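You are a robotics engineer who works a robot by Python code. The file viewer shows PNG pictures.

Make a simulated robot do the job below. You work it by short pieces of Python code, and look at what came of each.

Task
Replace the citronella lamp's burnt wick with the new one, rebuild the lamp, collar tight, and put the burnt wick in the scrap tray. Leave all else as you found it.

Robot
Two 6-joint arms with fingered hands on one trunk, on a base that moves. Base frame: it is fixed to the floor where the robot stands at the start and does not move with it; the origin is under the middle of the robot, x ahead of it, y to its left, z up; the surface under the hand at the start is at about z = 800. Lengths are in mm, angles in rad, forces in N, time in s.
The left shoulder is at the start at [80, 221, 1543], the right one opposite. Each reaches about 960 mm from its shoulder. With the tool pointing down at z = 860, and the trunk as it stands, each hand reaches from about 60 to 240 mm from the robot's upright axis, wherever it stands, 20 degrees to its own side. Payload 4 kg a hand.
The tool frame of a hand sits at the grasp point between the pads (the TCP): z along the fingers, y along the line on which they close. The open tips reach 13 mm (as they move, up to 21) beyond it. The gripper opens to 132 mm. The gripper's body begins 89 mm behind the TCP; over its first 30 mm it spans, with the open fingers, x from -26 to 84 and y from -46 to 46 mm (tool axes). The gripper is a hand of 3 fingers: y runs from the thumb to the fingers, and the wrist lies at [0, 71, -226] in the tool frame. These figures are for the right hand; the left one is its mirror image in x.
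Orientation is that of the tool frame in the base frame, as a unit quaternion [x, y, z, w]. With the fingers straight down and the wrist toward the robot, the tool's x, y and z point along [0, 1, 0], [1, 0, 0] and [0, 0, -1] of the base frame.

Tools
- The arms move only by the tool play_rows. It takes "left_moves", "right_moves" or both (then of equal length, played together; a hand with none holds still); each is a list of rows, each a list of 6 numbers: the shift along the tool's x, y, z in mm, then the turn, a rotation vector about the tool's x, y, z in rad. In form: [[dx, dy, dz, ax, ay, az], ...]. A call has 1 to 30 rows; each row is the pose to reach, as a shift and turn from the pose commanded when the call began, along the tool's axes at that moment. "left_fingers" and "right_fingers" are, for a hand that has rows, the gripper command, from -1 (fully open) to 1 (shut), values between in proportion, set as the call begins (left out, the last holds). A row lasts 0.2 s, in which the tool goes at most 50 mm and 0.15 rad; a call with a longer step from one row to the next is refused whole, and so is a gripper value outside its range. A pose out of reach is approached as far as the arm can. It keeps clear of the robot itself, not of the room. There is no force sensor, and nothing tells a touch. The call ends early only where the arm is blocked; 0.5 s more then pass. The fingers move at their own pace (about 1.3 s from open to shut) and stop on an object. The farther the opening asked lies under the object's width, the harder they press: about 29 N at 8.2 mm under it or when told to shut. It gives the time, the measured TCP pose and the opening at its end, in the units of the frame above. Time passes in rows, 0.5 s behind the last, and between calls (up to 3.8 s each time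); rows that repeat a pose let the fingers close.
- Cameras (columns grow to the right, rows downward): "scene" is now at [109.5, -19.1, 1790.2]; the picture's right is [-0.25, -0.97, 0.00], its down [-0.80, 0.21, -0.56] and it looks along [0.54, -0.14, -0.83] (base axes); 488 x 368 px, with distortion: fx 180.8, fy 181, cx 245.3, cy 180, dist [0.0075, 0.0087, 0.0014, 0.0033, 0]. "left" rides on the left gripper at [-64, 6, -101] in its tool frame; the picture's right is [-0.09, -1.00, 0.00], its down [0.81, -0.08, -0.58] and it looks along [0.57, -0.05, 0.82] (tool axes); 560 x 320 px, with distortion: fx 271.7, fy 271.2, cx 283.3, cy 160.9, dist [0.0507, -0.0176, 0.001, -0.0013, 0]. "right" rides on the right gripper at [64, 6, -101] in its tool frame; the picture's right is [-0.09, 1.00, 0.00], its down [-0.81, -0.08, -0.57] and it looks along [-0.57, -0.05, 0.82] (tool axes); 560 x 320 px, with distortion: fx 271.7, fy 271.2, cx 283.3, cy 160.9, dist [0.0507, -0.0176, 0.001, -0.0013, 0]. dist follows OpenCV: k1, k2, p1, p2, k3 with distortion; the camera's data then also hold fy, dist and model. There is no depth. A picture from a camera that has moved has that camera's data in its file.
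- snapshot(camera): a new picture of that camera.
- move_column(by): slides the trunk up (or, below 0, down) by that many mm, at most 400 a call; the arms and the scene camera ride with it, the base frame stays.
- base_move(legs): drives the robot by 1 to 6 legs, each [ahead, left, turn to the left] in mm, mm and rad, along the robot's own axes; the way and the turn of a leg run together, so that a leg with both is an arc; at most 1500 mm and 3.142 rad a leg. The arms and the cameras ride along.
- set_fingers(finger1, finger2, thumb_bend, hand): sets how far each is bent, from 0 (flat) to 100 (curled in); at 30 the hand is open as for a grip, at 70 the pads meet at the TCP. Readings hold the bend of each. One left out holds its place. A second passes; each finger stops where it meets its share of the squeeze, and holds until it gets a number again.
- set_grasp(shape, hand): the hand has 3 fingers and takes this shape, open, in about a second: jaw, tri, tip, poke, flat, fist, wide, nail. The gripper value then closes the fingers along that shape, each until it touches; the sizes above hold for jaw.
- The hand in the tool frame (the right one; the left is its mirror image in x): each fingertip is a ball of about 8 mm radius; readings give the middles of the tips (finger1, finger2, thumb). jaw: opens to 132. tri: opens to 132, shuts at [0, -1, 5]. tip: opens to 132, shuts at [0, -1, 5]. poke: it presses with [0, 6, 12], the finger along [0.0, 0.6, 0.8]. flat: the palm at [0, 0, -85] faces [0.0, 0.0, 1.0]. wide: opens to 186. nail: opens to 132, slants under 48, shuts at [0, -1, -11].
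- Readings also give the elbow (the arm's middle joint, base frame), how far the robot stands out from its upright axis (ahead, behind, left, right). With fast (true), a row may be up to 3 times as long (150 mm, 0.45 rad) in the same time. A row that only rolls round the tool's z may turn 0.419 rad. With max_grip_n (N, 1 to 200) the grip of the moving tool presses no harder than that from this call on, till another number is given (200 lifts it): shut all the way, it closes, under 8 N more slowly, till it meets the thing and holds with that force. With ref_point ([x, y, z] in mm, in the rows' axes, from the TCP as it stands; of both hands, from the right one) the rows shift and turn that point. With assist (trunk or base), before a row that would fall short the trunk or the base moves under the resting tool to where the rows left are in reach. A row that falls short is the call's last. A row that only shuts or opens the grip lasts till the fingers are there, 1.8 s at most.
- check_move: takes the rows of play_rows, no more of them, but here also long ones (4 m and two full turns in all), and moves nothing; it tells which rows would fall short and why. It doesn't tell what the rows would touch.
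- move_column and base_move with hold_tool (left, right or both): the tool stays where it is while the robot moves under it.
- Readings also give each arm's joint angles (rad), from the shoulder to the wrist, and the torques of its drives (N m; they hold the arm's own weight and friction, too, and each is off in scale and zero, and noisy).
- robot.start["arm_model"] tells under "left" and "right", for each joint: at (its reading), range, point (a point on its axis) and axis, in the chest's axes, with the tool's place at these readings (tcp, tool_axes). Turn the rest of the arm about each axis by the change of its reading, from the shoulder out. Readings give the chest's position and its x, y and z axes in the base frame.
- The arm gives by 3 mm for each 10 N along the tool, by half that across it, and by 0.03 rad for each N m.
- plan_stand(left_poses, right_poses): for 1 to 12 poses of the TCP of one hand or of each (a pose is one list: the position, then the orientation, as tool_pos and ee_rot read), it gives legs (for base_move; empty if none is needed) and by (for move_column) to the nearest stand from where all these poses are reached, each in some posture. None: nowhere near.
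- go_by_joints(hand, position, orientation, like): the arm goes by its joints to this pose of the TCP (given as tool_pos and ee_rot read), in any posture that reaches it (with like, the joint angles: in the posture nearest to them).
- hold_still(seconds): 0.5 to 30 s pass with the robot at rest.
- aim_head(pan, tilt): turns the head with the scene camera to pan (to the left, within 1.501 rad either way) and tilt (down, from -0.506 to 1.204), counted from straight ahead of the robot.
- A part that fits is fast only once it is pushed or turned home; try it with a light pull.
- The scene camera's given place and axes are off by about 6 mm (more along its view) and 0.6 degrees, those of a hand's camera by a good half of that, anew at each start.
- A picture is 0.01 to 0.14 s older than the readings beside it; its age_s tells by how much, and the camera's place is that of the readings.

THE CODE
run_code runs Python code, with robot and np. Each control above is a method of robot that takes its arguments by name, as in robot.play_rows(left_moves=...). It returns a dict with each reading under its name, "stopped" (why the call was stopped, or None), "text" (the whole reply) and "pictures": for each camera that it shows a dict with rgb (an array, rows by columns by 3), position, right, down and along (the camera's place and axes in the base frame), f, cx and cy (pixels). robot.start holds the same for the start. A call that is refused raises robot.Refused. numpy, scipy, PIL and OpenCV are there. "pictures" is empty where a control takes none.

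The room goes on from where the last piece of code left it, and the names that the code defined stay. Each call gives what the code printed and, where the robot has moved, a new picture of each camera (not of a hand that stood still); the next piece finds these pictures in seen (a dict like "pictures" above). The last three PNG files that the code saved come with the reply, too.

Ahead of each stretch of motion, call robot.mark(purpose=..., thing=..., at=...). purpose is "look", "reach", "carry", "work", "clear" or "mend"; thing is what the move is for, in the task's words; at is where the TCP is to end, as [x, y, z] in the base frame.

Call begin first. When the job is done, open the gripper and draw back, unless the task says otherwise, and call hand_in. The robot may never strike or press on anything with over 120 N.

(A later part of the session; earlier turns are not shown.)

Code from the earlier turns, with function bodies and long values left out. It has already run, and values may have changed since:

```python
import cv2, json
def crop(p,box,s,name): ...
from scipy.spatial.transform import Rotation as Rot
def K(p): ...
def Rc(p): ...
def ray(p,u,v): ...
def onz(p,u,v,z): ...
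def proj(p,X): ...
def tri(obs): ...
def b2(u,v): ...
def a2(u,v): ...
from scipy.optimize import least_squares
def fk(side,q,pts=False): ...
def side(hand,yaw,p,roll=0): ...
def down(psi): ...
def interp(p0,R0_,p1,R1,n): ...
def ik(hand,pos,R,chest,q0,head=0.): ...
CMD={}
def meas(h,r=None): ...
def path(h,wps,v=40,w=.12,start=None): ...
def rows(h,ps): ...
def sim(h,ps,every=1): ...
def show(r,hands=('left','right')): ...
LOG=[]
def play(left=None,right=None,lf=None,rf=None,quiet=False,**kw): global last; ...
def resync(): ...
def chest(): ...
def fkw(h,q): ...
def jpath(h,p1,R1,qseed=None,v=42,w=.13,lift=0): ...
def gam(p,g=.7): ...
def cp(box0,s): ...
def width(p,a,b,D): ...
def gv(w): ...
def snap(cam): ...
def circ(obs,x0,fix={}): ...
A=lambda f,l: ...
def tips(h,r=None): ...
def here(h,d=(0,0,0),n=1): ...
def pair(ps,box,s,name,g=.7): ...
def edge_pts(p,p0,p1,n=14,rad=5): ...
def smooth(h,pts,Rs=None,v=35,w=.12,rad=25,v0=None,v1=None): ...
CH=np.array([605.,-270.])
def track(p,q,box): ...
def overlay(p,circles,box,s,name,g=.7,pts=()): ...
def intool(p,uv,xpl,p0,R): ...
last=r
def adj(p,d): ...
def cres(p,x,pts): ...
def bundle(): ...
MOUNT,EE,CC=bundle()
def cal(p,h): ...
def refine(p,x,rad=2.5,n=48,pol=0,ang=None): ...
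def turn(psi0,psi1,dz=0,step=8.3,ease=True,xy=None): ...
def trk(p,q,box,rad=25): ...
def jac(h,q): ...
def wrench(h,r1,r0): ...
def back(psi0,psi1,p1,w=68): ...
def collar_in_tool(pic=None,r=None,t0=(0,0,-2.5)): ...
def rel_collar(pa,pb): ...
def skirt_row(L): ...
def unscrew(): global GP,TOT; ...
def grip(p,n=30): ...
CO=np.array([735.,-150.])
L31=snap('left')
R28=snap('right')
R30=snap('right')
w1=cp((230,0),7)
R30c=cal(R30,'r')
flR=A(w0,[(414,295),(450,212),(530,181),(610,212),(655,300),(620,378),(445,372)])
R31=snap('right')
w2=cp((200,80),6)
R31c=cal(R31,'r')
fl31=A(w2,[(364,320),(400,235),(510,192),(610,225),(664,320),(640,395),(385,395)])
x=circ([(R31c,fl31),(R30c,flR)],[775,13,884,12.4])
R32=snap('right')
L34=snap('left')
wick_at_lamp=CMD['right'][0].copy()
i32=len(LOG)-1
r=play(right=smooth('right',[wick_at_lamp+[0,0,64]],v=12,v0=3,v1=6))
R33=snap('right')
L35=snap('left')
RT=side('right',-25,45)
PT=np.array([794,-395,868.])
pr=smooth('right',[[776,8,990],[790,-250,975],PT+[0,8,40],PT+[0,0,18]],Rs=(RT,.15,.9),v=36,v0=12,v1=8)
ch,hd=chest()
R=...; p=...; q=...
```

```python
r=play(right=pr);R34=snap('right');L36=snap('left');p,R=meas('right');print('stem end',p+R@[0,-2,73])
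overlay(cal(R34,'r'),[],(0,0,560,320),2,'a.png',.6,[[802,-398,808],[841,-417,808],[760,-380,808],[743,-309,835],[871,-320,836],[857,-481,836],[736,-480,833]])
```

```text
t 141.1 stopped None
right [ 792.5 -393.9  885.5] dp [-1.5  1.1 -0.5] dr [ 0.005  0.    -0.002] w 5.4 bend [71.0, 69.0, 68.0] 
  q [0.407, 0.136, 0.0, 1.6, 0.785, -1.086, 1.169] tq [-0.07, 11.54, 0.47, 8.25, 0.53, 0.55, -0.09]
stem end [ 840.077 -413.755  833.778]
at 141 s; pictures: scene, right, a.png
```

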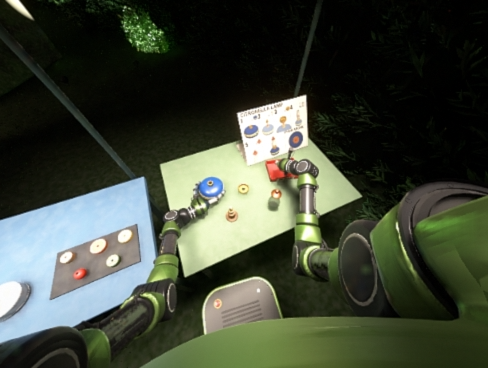

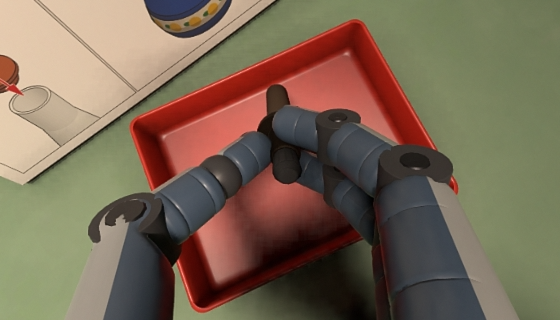

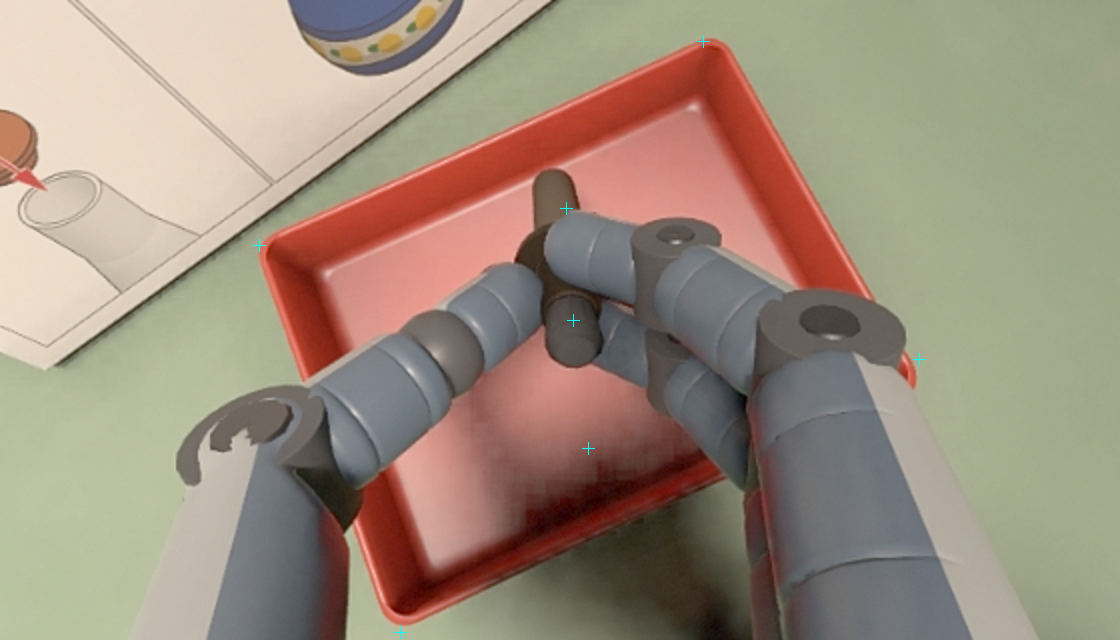

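```python
r=play(right=smooth('right',[[794,-395,864.5]],v=9,v0=7,v1=4),quiet=True)
robot.mark(purpose='clear',thing='the burnt wick',at=[785,-390,905])
r=play(right=here('right',n=3)+here('right',(-3,1,8))+here('right',(-8,4,24))+here('right',(-14,10,46)),rf=gv(44));R35=snap('right')
NW=np.array([605.5,-57.5]);PS=-120
pr=smooth('right',[[745,-290,965],[650,-110,965],[606.3,-55.3,945],[606.3,-55.3,926]],Rs=(down(PS),0,.7),v=36,v0=25,v1=7);sim('right',pr)
sim('right',pr+path('right',[([606,-55,885],None),([606,-55,962],None),([775,14,975],None)],start=pr[-1]))
print(robot.check_move(right_moves=rows('right',pr))['text'])
crop(gam(R35,.7),(0,0,560,320),2,'a.png')
```

```text
t 145.0 stopped None
right [ 778.6 -386.3  911.5] dp [-1.4 -1.3  1. ] dr [ 0.003  0.    -0.003] w 43.8 bend [57.0, 57.0, 57.0] 
  q [0.401, 0.096, 0.0, 1.726, 0.752, -1.143, 1.241] tq [1.19, 10.78, -0.72, 7.82, 0.65, 0.35, -0.17]
right 14 rows err 0.0 maxstep 0.17 end [-0.29  0.04  0.    2.05  0.46 -1.55  2.5 ] 
   min [-0.29  0.04  0.    1.78  0.46 -1.71  1.38] max [ 0.35  0.19  0.    2.08  0.69 -1.21  2.52]
right 23 rows err 0.0 maxstep 0.17 end [-0.32  0.54  0.    1.47  0.44 -1.47  2.5 ] 
   min [-0.32  0.    0.    1.47  0.44 -1.71  1.38] max [ 0.35  0.54  0.    2.11  0.69 -1.21  2.55]
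every row is in reach
right fingertips at the last pose, as now bent (base frame): [[602.0, -87.0, 921.0], [582.0, -75.0, 921.0], [623.0, -28.0, 923.0]]
at 145 s; pictures: scene, right, a.png
```

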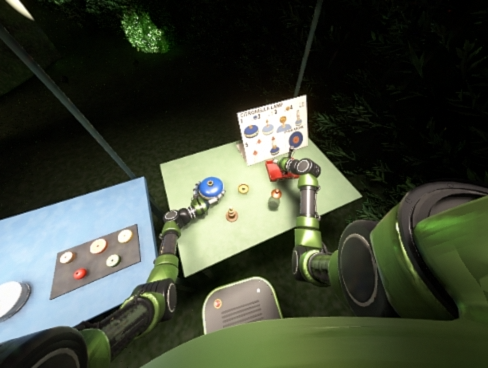

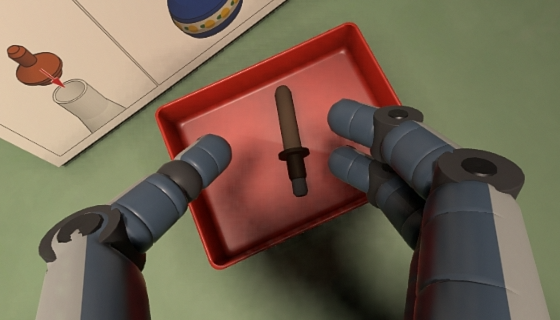

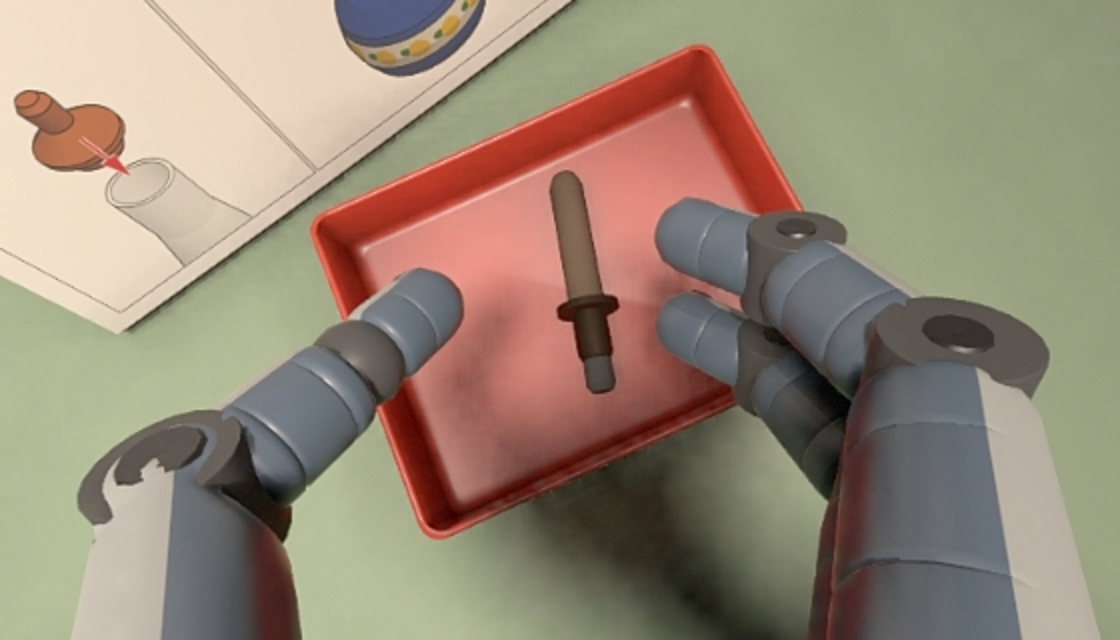

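```python
pr=smooth('right',[[745,-290,965],[650,-110,965],[605.5,-55.3,945],[605.5,-55.3,926]],Rs=(down(-110),0,.7),v=36,v0=25,v1=7)
sim('right',pr+path('right',[([606,-55,885],None),([606,-55,965],None),([775,14,975],None)],start=pr[-1]))
robot.mark(purpose='reach',thing='the new wick',at=[606,-55,886])
r=play(right=pr,rf=gv(32));R36=snap('right');i36=len(LOG)-1
crop(gam(R36,.6),(220,30,350,160),8,'a.png')
```

```text
right 23 rows err 0.0 maxstep 0.16 end [-0.3   0.57  0.    1.43  0.54 -1.53  2.34] 
   min [-0.3   0.03  0.    1.43  0.54 -1.79  1.36] max [ 0.36  0.57  0.    2.09  0.69 -1.23  2.41]
t 148.2 stopped None
right [606.5 -53.2 926.5] dp [1.  2.1 0.5] dr [ 0.004 -0.001 -0.009] w 31.5 bend [60.0, 60.0, 61.0] 
  q [-0.271, 0.049, 0.0, 2.028, 0.55, -1.607, 2.353] tq [0.61, 9.52, -0.25, 6.07, 0.58, 0.29, -0.04]
at 148 s; pictures: scene, right, a.png
```

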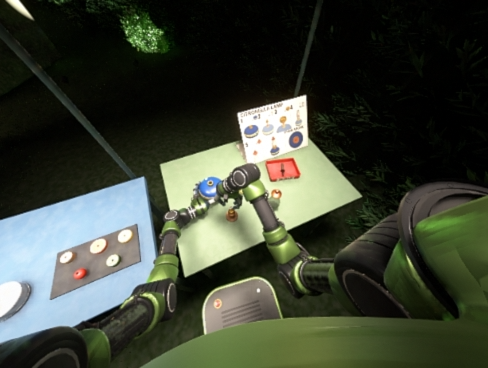

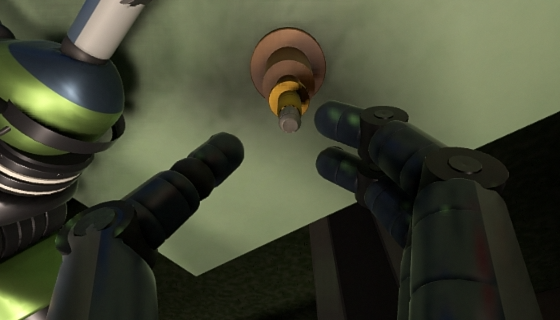

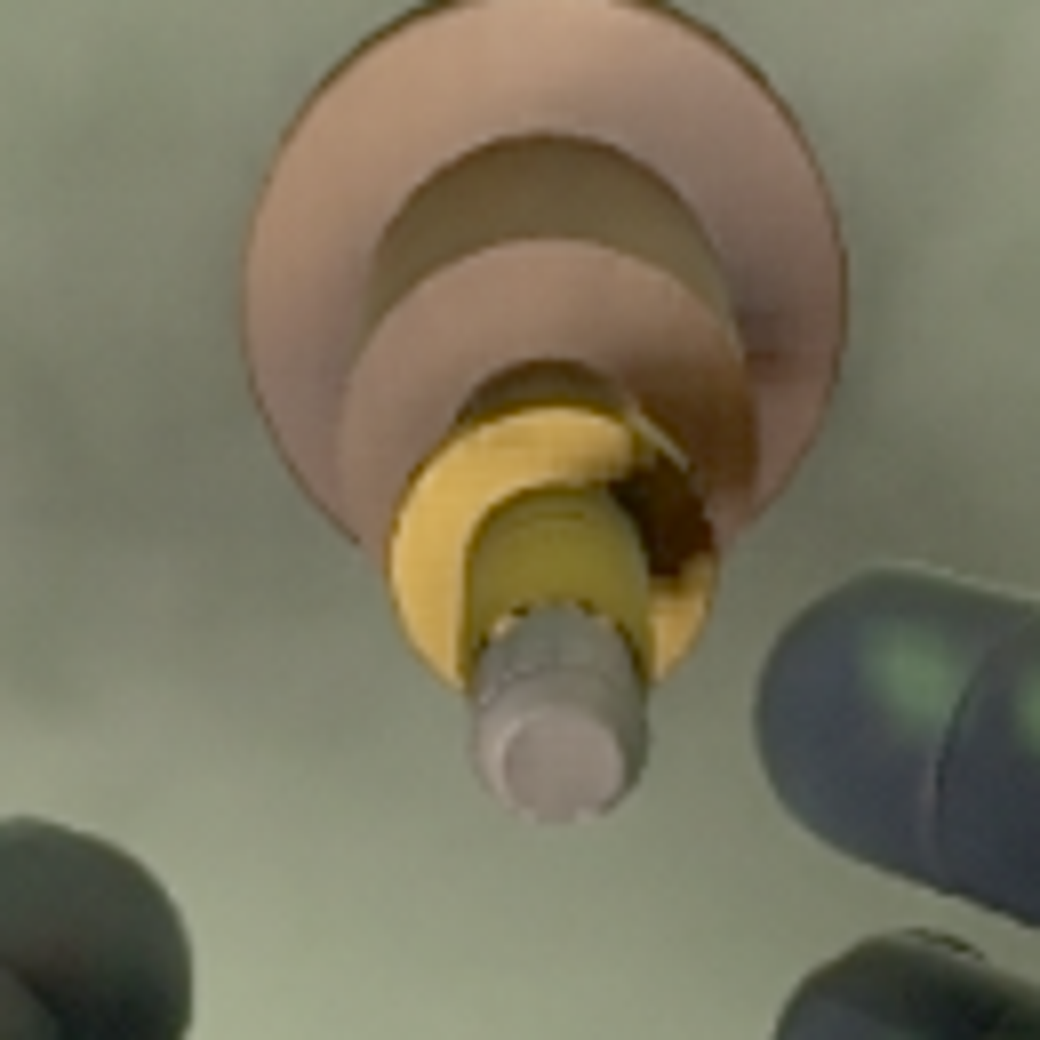

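```python
w3=cp((220,30),8);fl36=A(w3,[(390,565),(425,470),(550,406),(680,470),(716,570),(690,655),(660,684),(460,690),(410,640)])
x=circ([(cal(R36,'r'),fl36)],[606,-57,872,12.3],{'r':12.3});p,R=meas('right');t=R.T@(x[0][:3]-p);print(x,t)
x2=circ([(cal(R36,'r'),fl36)],[606,-57,872,12.3],{'z':872});t2=R.T@(x2[0][:3]-p);print(x2,t2)
x3=circ([(R30c,flR)],[775,14,886,12.3],{'r':12.3});p30,R30r=meas('right',LOG[i32-2]);t3=R30r.T@(x3[0][:3]-p30);print('burnt from hover',t3)
x4=circ([(R31c,fl31)],[775,14,886,12.3],{'r':12.3});p31,R31r=meas('right',LOG[i32-1]);t4=R31r.T@(x4[0][:3]-p31);print('burnt at grip',t4,'cmd move in tool',down(-110).T@[.3,-2.1,-40.5])
```

```text
(array([605.92, -57.67, 873.53,  12.3 ]), 0.28) [ 1.06   4.598 52.952]
(array([605.34, -57.41, 872.  ,  12.42]), 0.28) [ 0.427  4.564 54.482]
burnt from hover [ 0.169  4.655 57.04 ]
burnt at grip [-1.691  1.946 15.126] cmd move in tool [ 1.     1.871 40.5  ]
at 148 s; pictures: none, as the robot has not moved
```

```python
d=down(-110)@[1.3,2.2,36.8];P=CMD['right'][0]+d
r=play(right=smooth('right',[P+[0,0,24],P],v=13,v1=4),rf=gv(27));print(r['right_fingertips']);R37=snap('right')
crop(gam(R37,.6),(220,70,350,200),8,'a.png')
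```

```text
t 149.7 stopped None
right [607.1 -55.4 890.5] dp [1.1 2.4 1.3] dr [ 0.004  0.001 -0.009] w 26.3 bend [62.0, 62.0, 62.0] 
  q [-0.264, 0.014, 0.0, 1.955, 0.553, -1.518, 2.292] tq [-0.11, 9.99, -0.85, 6.87, 0.4, 0.26, -0.09]
[[11.2, 22.5, 4.6], [-11.4, 22.2, 5.1], [-0.4, -22.4, 4.0]]
at 150 s; pictures: scene, right, a.png
```

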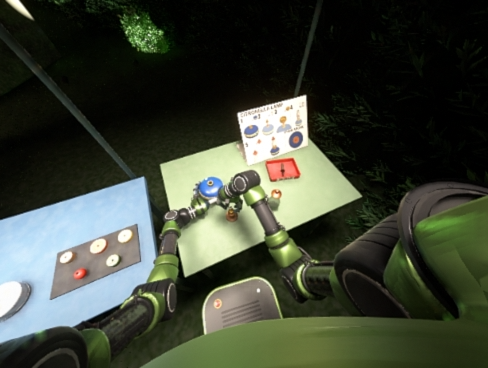

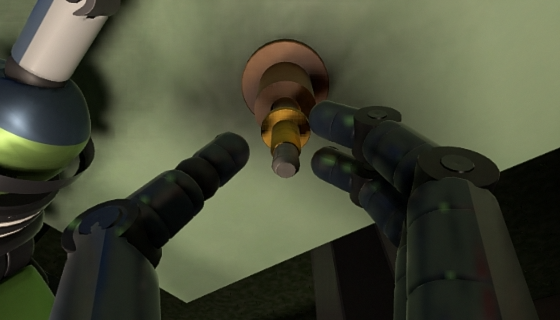

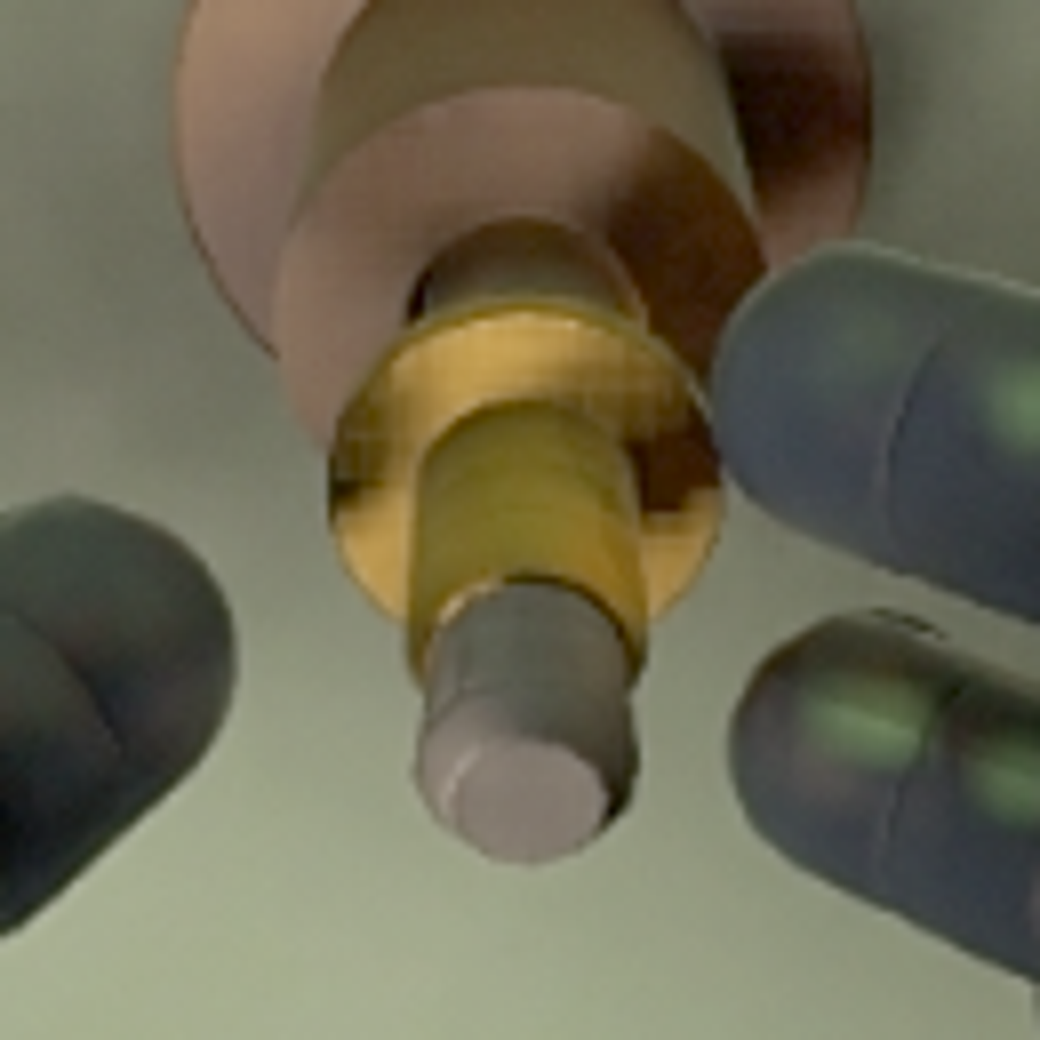

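```python
w4=cp((220,70),8);fl37=A(w4,[(328,485),(375,372),(525,310),(675,372),(724,490),(690,580),(650,620),(405,625),(355,570)])
x=circ([(cal(R37,'r'),fl37)],[606,-57,872,12.3],{'r':12.3});p,R=meas('right');t=R.T@(x[0][:3]-p);print(x,t)
d=down(-110)@np.clip(t-[-1,1.8,14.8],-2.5,2.5);print(d)
r=play(right=here('right',d,1),quiet=True) if np.abs(d).max()>.7 else None
r=play(right=here('right',n=4),rf=1,max_grip_n=10);print(r['right_fingertips']);R38=snap('right');wick_at_holder=CMD['right'][0].copy()
pair([R37,R38],(220,30,350,200),6,'a.png',.6)
```

```text
(array([604.95, -55.71, 871.68,  12.3 ]), 0.12) [-1.855  1.111 18.821]
[-0.567  0.94  -2.5  ]
t 152.5 stopped None
right [606.  -56.4 887.5] dp [0.6 0.5 0.8] dr [ 0.004 -0.001 -0.009] w 3.3 bend [70.0, 69.0, 69.0] 
  q [-0.265, 0.009, 0.0, 1.95, 0.553, -1.51, 2.286] tq [0.33, 9.11, -0.6, 7.56, 0.52, 0.22, -0.02]
[[12.5, 8.2, 4.9], [-11.6, 9.4, 5.5], [0.1, -10.1, 3.5]]
at 153 s; pictures: scene, right, a.png
```

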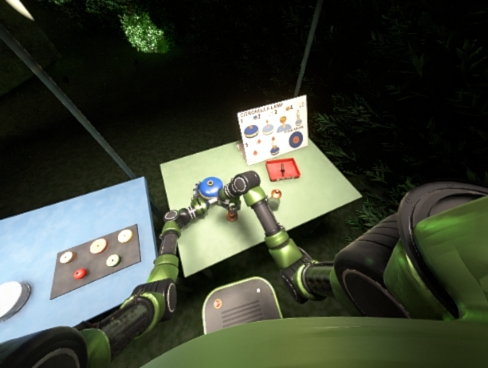

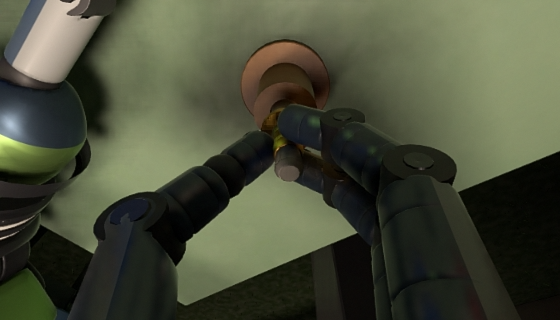

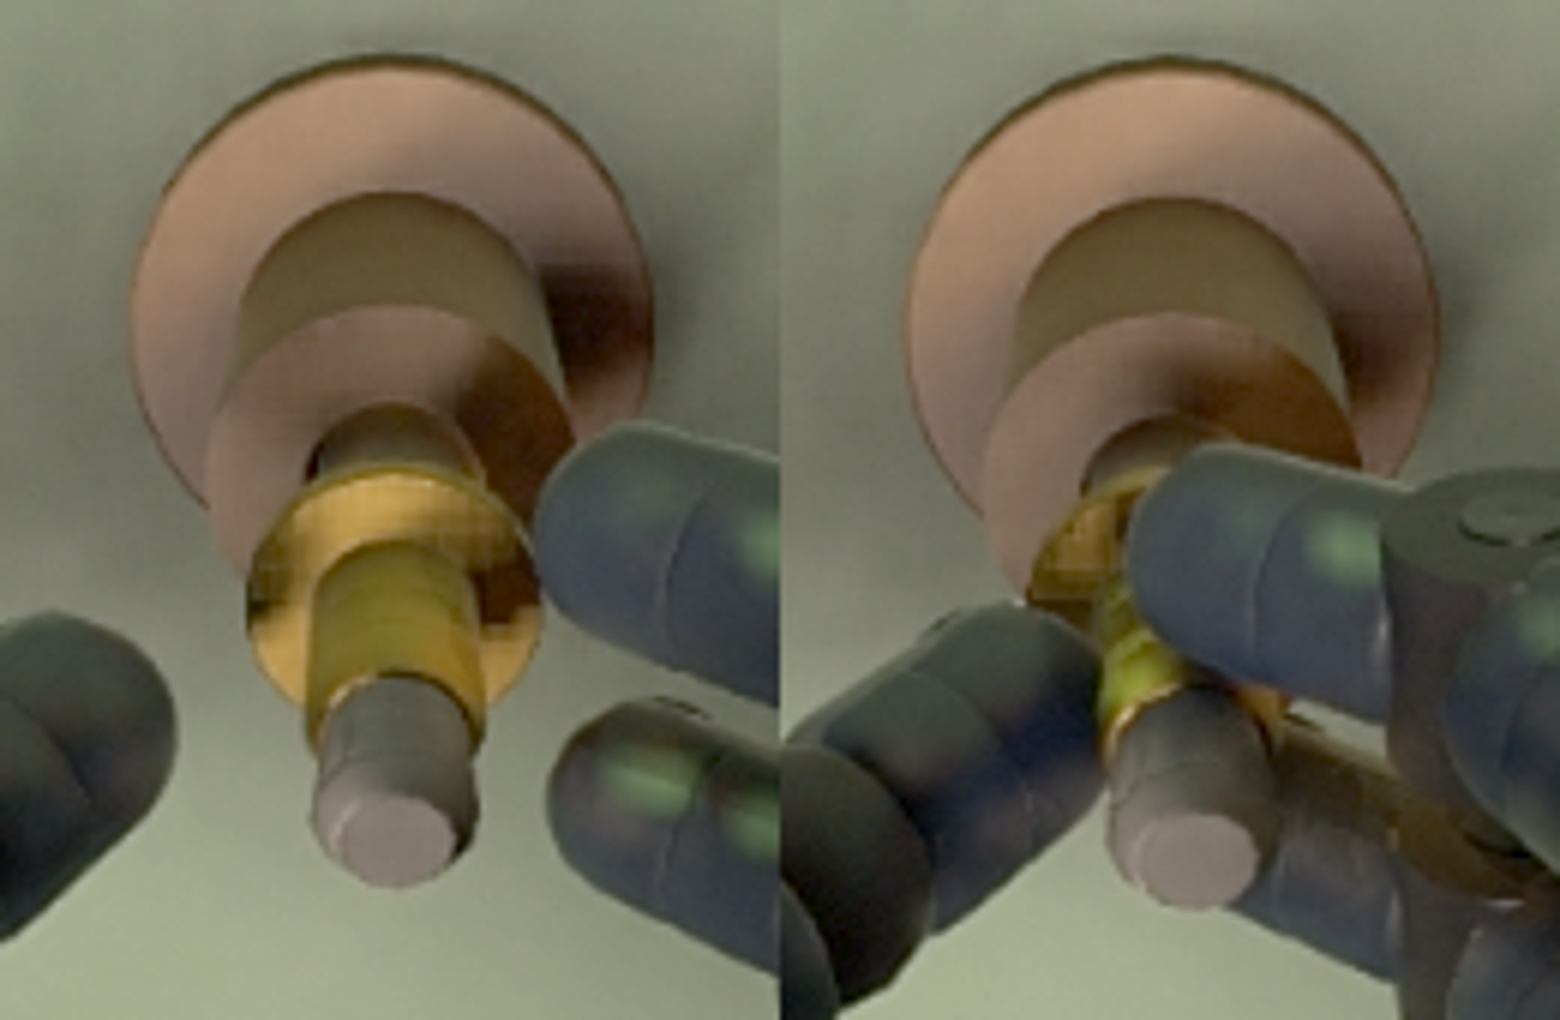

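```python
def tool_cam(pic,r):
    q=cal(pic,'r');p,R=meas('right',r);o=dict(q);o['position']=R.T@(q['position']-p)
    for k in('right','down','along'):o[k]=R.T@q[k]
    return o
TC=tool_cam(R38,LOG[-1])
def at_toolz(u,v,z): return onz(TC,u,v,z).round(1)
print('burnt: tip',at_toolz(286.8,173,-17.5),'end',at_toolz(276.5,91,70),'| new tip now',at_toolz(220+(1198-780)/6-.5,30+858/6-.5,-16.5))
Rw=down(-110)@Rot.from_rotvec([-.035,0,0]).as_matrix()
robot.mark(purpose='carry',thing='the new wick',at=[775,14,898])
P=wick_at_holder
r=play(right=[(P+[0,0,dz],Rw) for dz in (1.5,4,8,13,19)],max_grip_n=7);print(r['right_fingertips']);R39=snap('right')
x=CC['hb'];overlay(cal(R39,'r'),[(605.3,-56.3,811.4,29.8),(605.3,-56.3,848.5,17.9)],(220,20,350,200),6,'a.png',.6)
```

```text
burnt: tip [ -0.2   1.6 -17.5] end [ 0.3 -4.  70. ] | new tip now [ -0.8   2.4 -16.5]
t 154.1 stopped None
right [606.2 -54.9 905.6] dp [ 0.8  2.  -0.1] dr [ 0.008 -0.006 -0.007] w 3.2 bend [70.0, 69.0, 69.0] 
  q [-0.281, 0.035, 0.0, 1.983, 0.522, -1.574, 2.332] tq [0.81, 9.57, -1.11, 7.27, 0.41, 0.32, -0.06]
[[12.5, 8.2, 4.9], [-11.6, 9.4, 5.5], [0.1, -10.1, 3.5]]
at 154 s; pictures: scene, right, a.png
```

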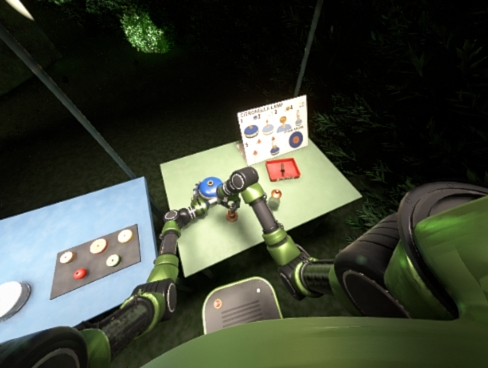

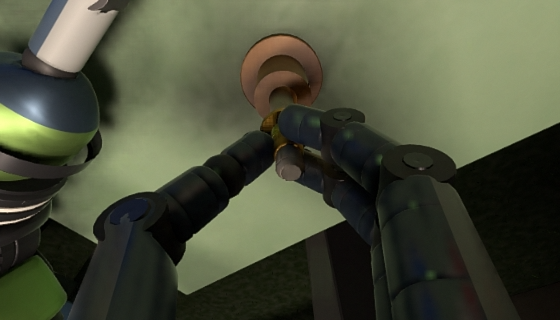

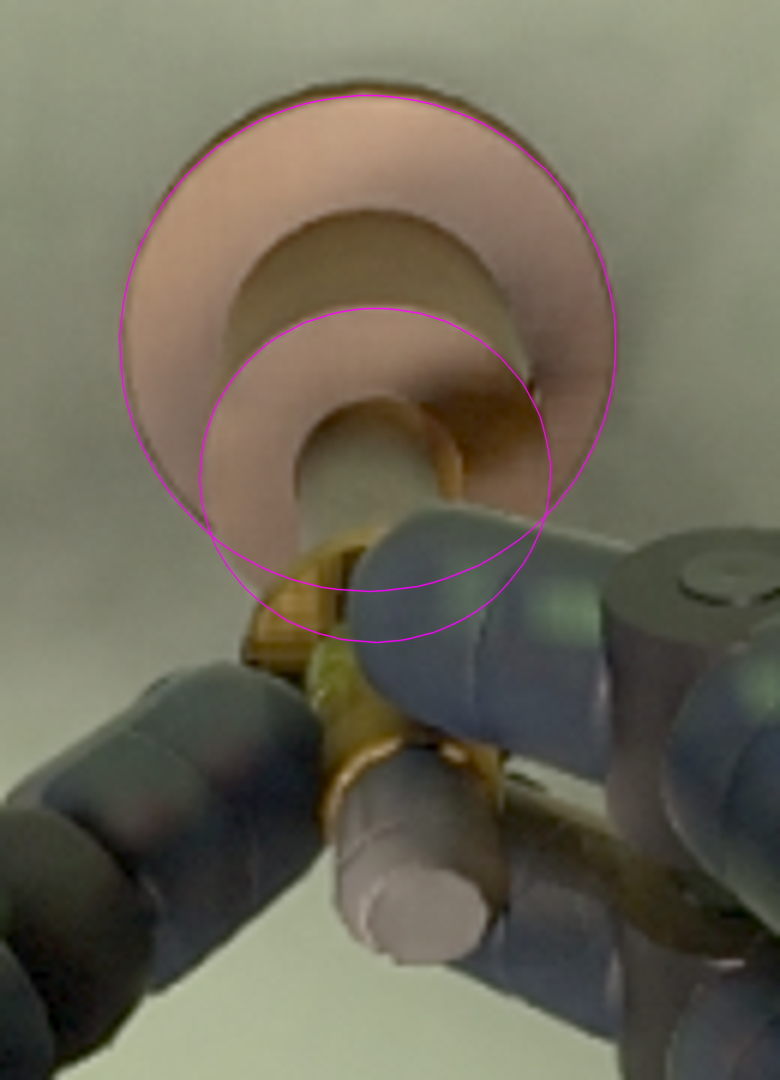

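```python
Rw=down(-110)@Rot.from_rotvec([-.055,0,0]).as_matrix();P=wick_at_holder
pr=smooth('right',[P+[0,0,92],[700,-16,990],[774.4,14.8,984],[774.4,14.8,963]],Rs=(Rw,.25,.7),v=28,v0=8,v1=4,rad=24);sim('right',pr);print(np.array([p for p,R in pr]).round())
r=play(right=pr,max_grip_n=9);print(r['right_fingertips']);R40=snap('right');L37=snap('left')
crop(gam(R40,.55),(230,50,340,200),7,'a.png');crop(gam(L37,.6),(230,0,400,130),7,'b.png')
```

```text
right 14 rows err 0.0 maxstep 0.11 end [-0.32  0.58  0.    1.39  0.49 -1.53  2.34] 
   min [-0.32  0.06  0.    1.39  0.49 -1.77  2.34] max [-0.28  0.58  0.    2.08  0.53 -1.53  2.44]
[[605. -57. 914.]
 [605. -57. 926.]
 [605. -57. 946.]
 [611. -55. 973.]
 [634. -45. 982.]
 [659. -34. 985.]
 [684. -23. 988.]
 [710. -12. 989.]
 [735.  -1. 987.]
 [757.   8. 985.]
 [771.  13. 983.]
 [774.  15. 974.]
 [774.  15. 967.]
 [774.  15. 963.]]
t 157.3 stopped None
right [775.9  13.3 965.5] dp [ 1.5 -1.5  2.5] dr [ 0.007 -0.005 -0.007] w 2.7 bend [70.0, 70.0, 69.0] 
  q [-0.323, 0.559, 0.0, 1.415, 0.49, -1.529, 2.34] tq [0.83, 17.74, -0.51, 7.89, 0.45, 0.5, -0.07]
[[12.5, 8.2, 4.9], [-11.6, 9.4, 5.5], [0.1, -10.1, 3.5]]
at 157 s; pictures: scene, right, a.png, b.png
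```

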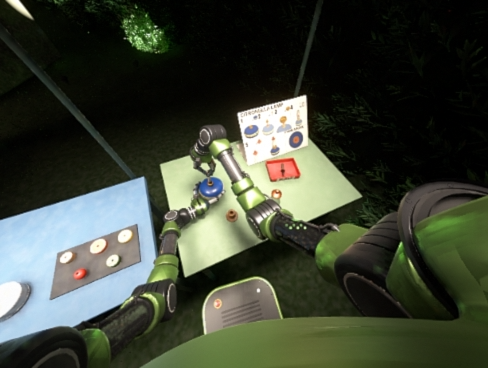

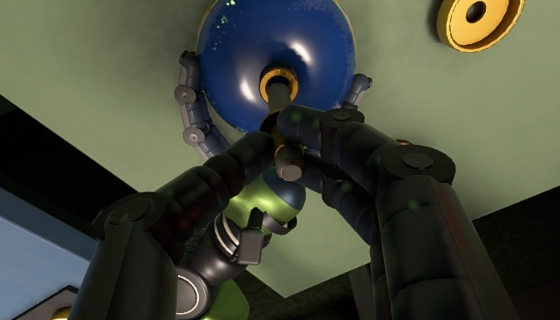

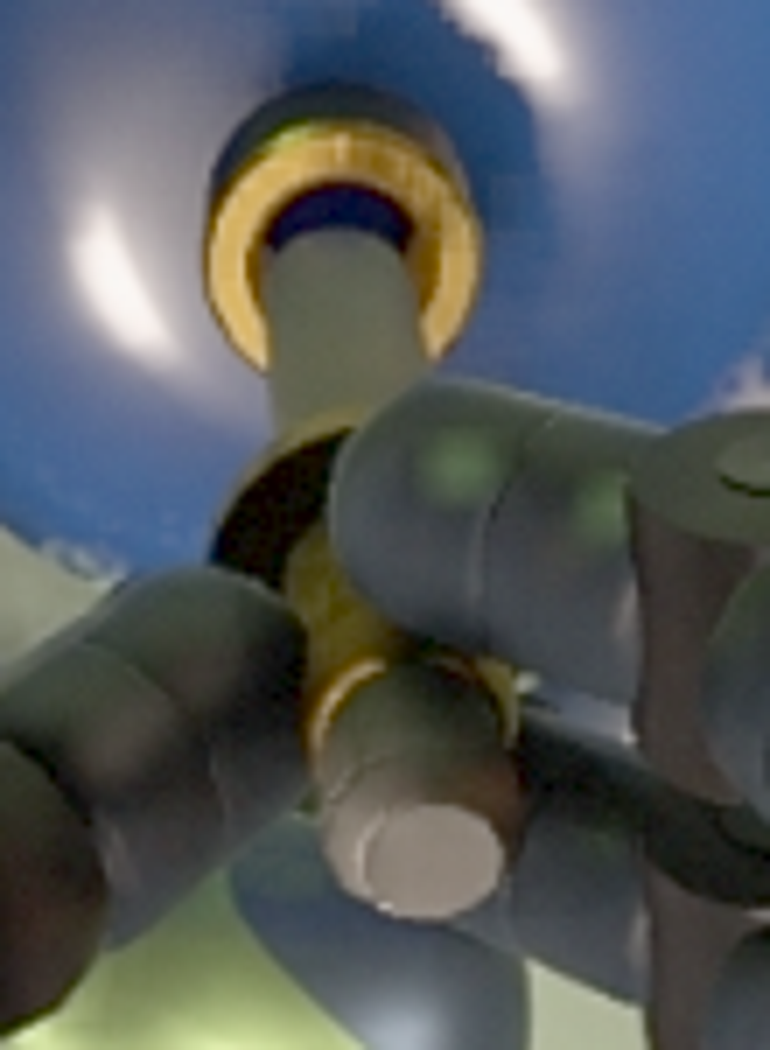

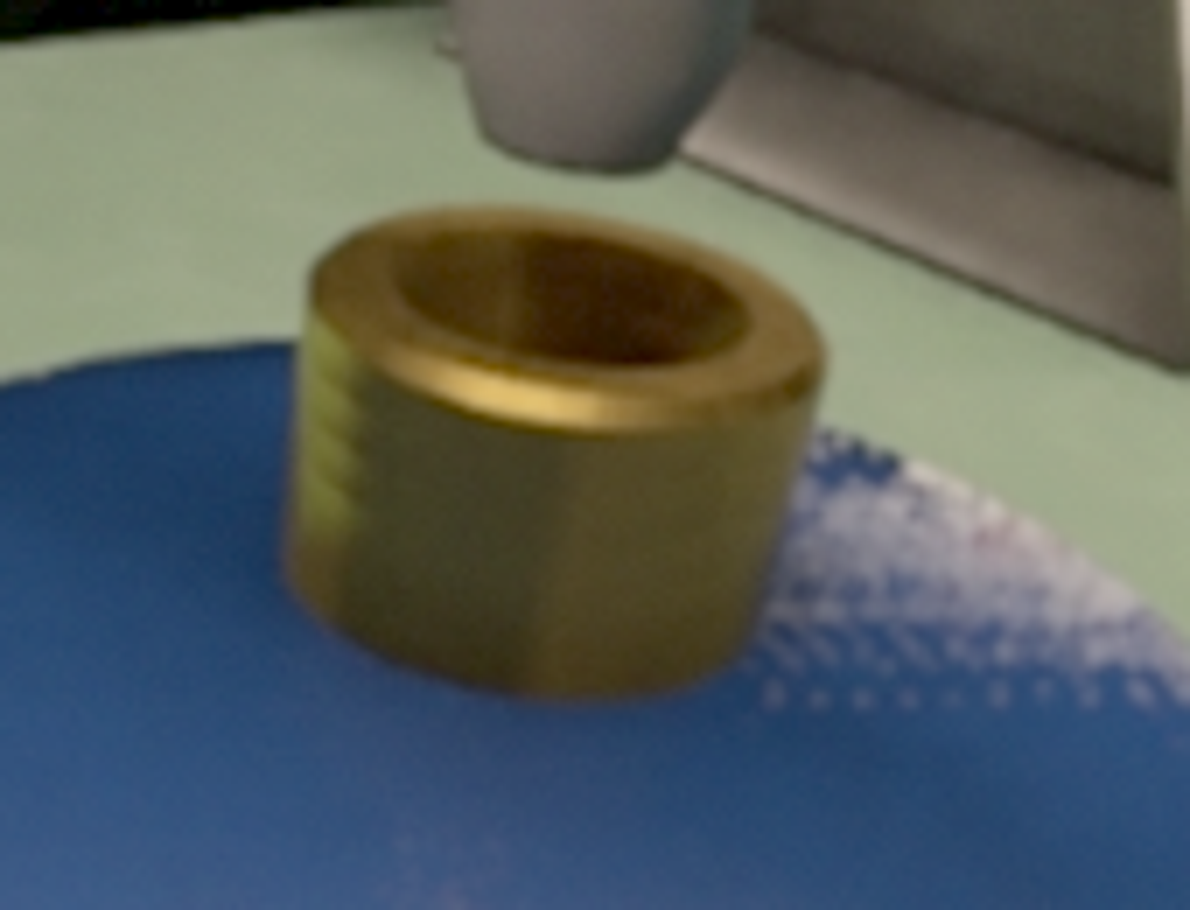

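```python
w5=cp((230,50),7);R40c=cal(R40,'r');L37c=cal(L37,'l')
boreR=A(w5,[(252,265),(280,205),(342,182),(405,205),(433,270)]);boreL=A(w1,[(392,262),(440,228),(520,228),(680,265),(752,325),(690,360),(600,365),(480,332)])
bo=circ([(R40c,boreR),(L37c,boreL)],[774,13,882,9.5]);print('bore',bo)
nkR=A(w5,[(203,265),(245,160),(342,118),(440,160),(484,262),(450,345),(240,345)]);print('neck',circ([(R40c,nkR),(L37c,A(w1,[(308,290),(350,355),(450,410),(600,434),(750,420),(828,355),(500,205),(700,245)]))],[774,13,882,14]))
for z in (888,890,892):
    print(z,'end by L',onz(L37c,*w1(582,138),z).round(1),'by R',onz(R40c,*w5(338,280),z).round(1))
print('tri',tri([(L37c,*w1(582,138)),(R40c,*w5(338,280))]))
p,R=meas('right');print('grip pt',p+R@[-.8,1.5,5],'tip',onz(R40c,*w5(435,860),p[2]+16.5))
```

```text
bore (array([772.5 ,  12.47, 882.8 ,   9.32]), 1.03)
neck (array([773.23,  11.98, 881.44,  14.01]), 1.28)
888 end by L [778.2   8.2 888. ] by R [774.9  13.2 888. ]
890 end by L [772.5  12.9 890. ] by R [775.6  12.9 890. ]
892 end by L [766.8  17.5 892. ] by R [776.2  12.6 892. ]
tri (array([774.748,  12.256, 889.322]), [array([-2.7, -0.1]), array([1.4, 0.3])])
grip pt [774.558  11.953 960.573] tip [774.584  10.517 982.   ]
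at 157 s; pictures: none, as the robot has not moved
```

```python
i40=len(LOG)-1;P=CMD['right'][0]+[-1.3,.1,0]
pr=[(np.r_[P[:2],z],Rw) for z in (961,957,952,946,938,929,920,912,906,902,899,897)]
r=play(right=pr);print(r['right_fingertips'],'push',wrench('right',LOG[-1],LOG[i32]));R41=snap('right');L38=snap('left')
pair([L34,L38],(240,0,390,120),5,'b.png',.6);crop(gam(R41,.55),(230,70,340,200),6,'a.png')
```

```text
t 160.0 stopped None
right [774.   17.  900.3] dp [0.9 2.1 3.3] dr [ 0.007 -0.005 -0.005] w 2.9 bend [70.0, 70.0, 69.0] 
  q [-0.325, 0.515, 0.0, 1.293, 0.497, -1.381, 2.264] tq [-0.74, 16.07, -0.4, 6.71, 0.48, 0.34, 0.11]
[[12.5, 8.2, 4.9], [-12.3, 8.8, 4.8], [0.1, -10.1, 3.5]] push [-3.92  2.18 -1.84 -0.35 -0.89 -0.5 ]
at 160 s; pictures: scene, right, b.png, a.png
```

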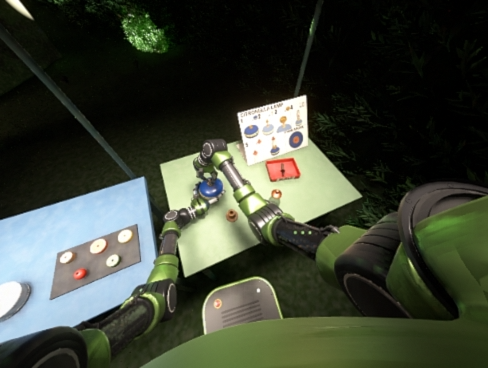

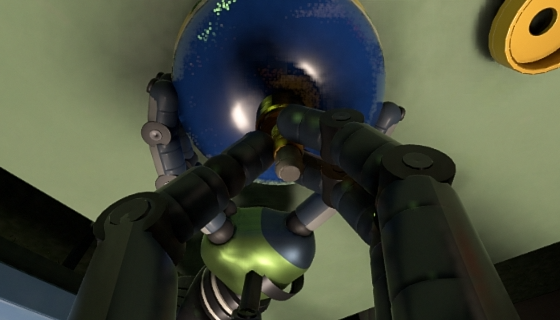

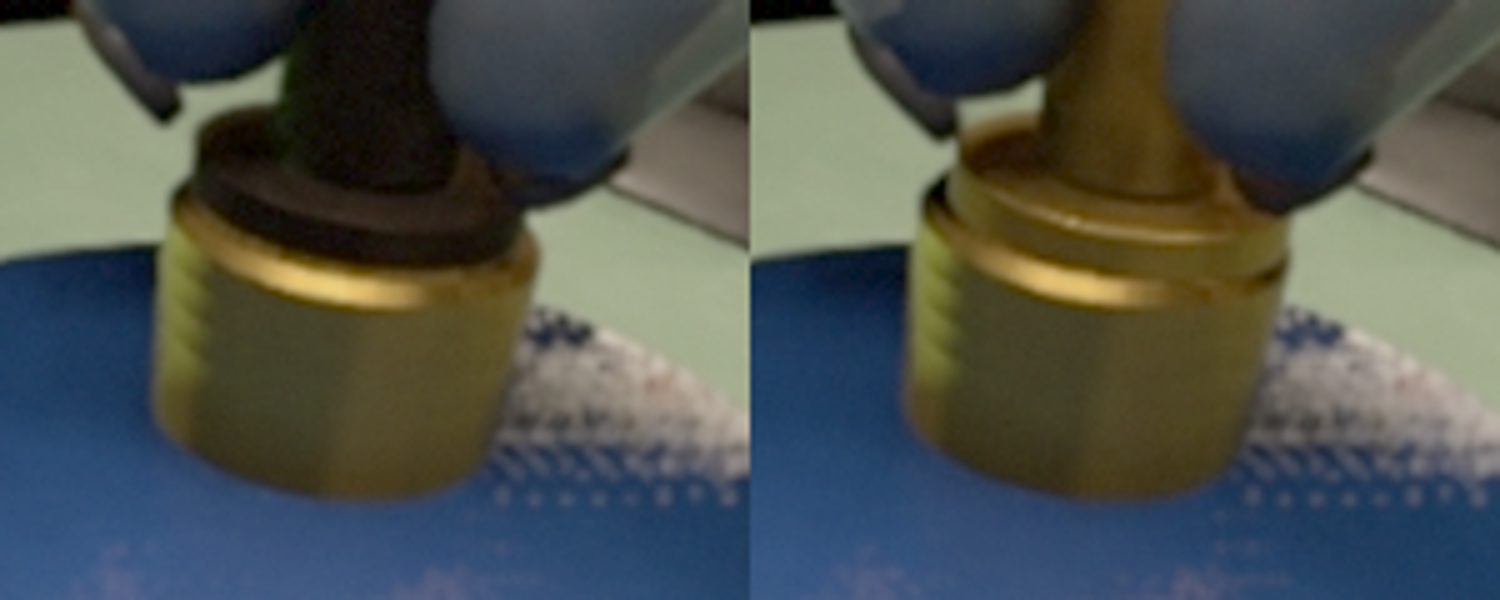

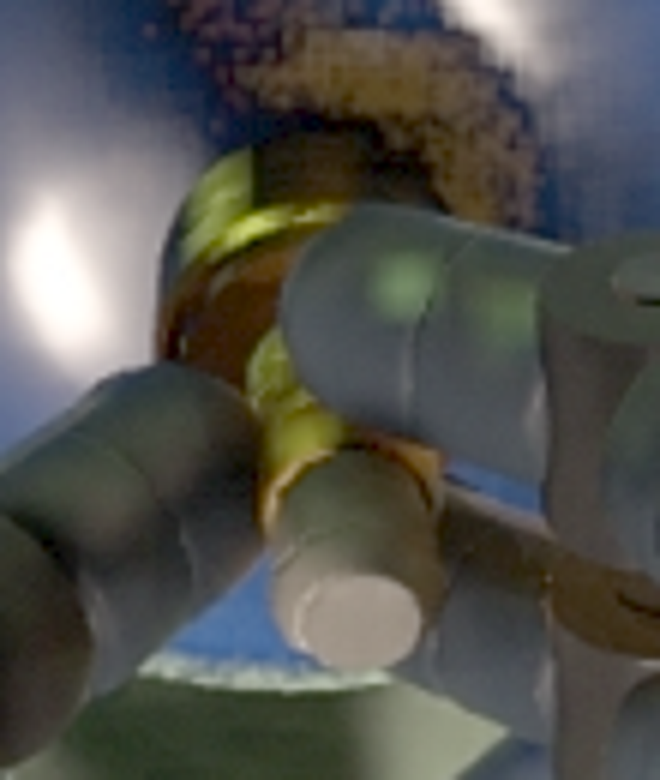

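```python
r=play(right=here('right',(1.2,-.4,0),1),quiet=True)
robot.mark(purpose='clear',thing='the new wick',at=[774,14.5,945])
r=play(right=here('right',n=2)+here('right',(0,0,4))+here('right',(0,0,14))+here('right',(0,0,30))+here('right',(0,0,46)),rf=gv(34),quiet=True)
R42=snap('right');L39=snap('left');i42=len(LOG)-1
pair([L31,L39],(240,0,390,120),5,'b.png',.6);pair([R30,R42],(240,50,330,150),7,'a.png',.55)
```

```text
at 163 s; pictures: scene, right, b.png, a.png
```

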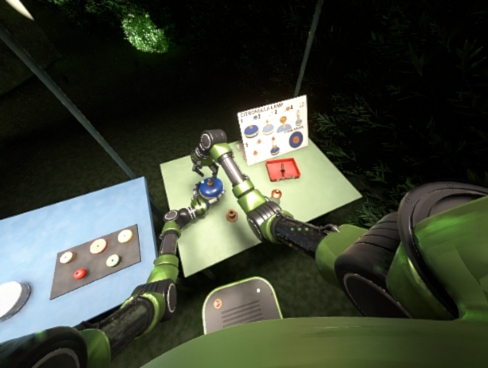

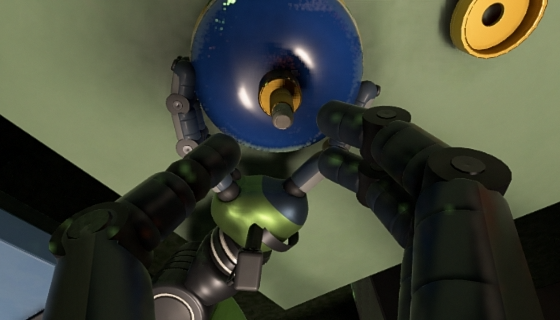

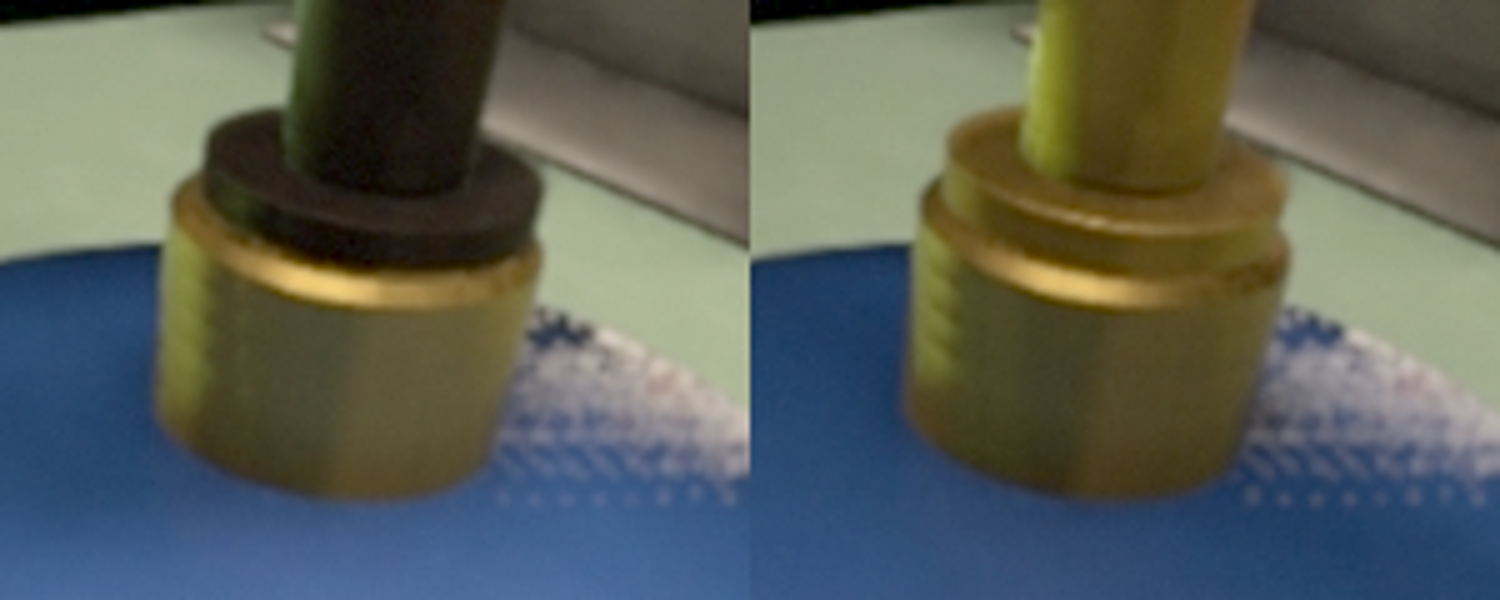

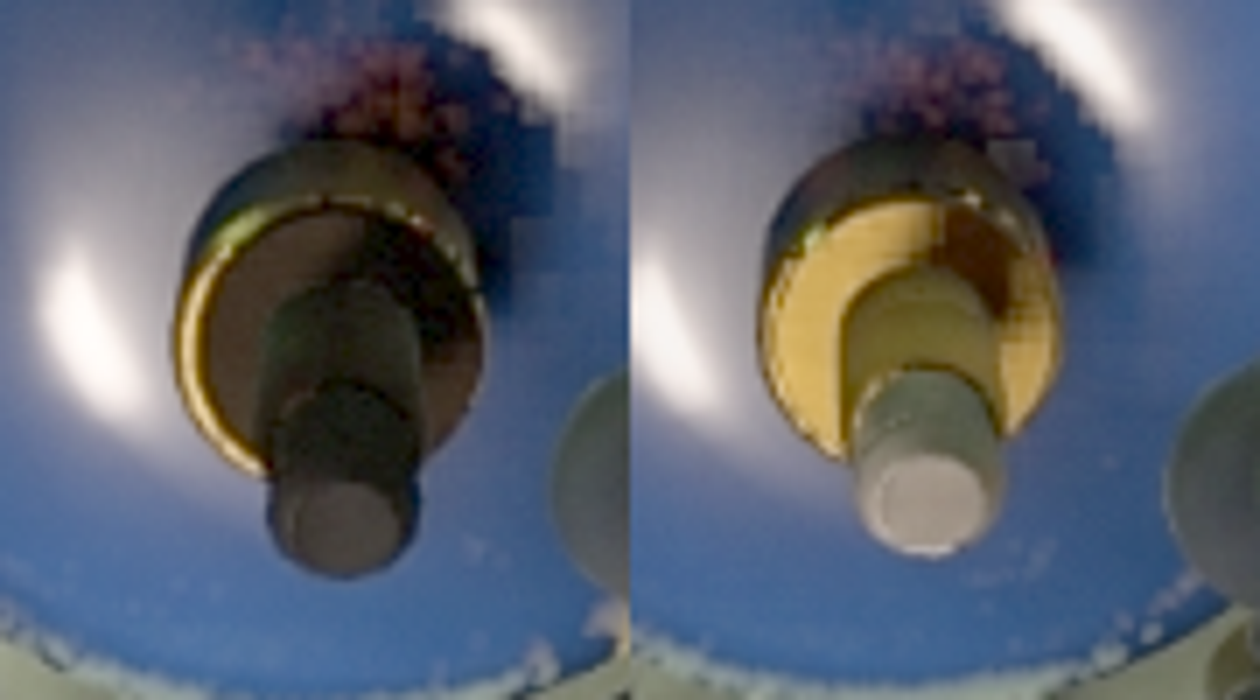

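```python
robot.mark(purpose='reach',thing='the collar',at=[*CO,824])
pr=smooth('right',[[770,-15,952],[738,-135,905],[*CO,865],[*CO,822.5]],Rs=(down(-110),0,.5),v=32,v0=18,v1=5);sim('right',pr)
r=play(right=pr,rf=gv(72));R43=snap('right')
def rel2(pa,pb):
    A_=gam(pa,.6).mean(2).astype(np.float32);B_=gam(pb,.6).mean(2).astype(np.float32)
    M=np.zeros(A_.shape,np.uint8);cv2.ellipse(M,(283,147),(62,60),0,0,360,255,-1)
    t0=trk(pa,pb,(240,90,325,200),20)[0];W=np.array([[1,0,t0[0]],[0,1,t0[1]]],np.float32)
    cc,W=cv2.findTransformECC(A_,B_,W,cv2.MOTION_AFFINE,(3,200,1e-6),M,3)
    x0=np.array([-.5,.6,-4.]);t=np.linspace(0,2*np.pi,12,endpoint=False);ring=np.c_[28.7*np.cos(t),28.7*np.sin(t),0*t]
    u=proj(TC,x0+ring)@W[:,:2].T+W[:,2];s=least_squares(lambda d:(proj(TC,x0+d+ring)-u).ravel(),np.zeros(3));return s.x.round(2),round(cc,3),t0
print(rel2(R28,R43));pair([R28,R43],(190,60,380,220),4,'a.png',.6)
```

```text
right 11 rows err 0.0 maxstep 0.06 end [-0.01  0.3   0.    1.4   0.65 -1.44  1.93] 
   min [-0.3   0.3   0.    1.4   0.51 -1.59  1.93] max [-0.01  0.54  0.    1.57  0.65 -1.44  2.3 ]
t 165.7 stopped None
right [ 735.8 -149.5  822.3] dp [ 0.8  0.5 -0.2] dr [ 0.004 -0.003 -0.005] w 71.4 bend [48.0, 48.0, 48.0] 
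  q [-0.005, 0.291, 0.0, 1.401, 0.656, -1.433, 1.929] tq [-0.66, 14.14, -0.42, 7.37, 0.67, 0.23, -0.02]
(array([ 0.38, -0.14, -1.95]), 0.991, array([-0.44,  1.9 ], dtype=float32))
at 166 s; pictures: scene, right, a.png
```

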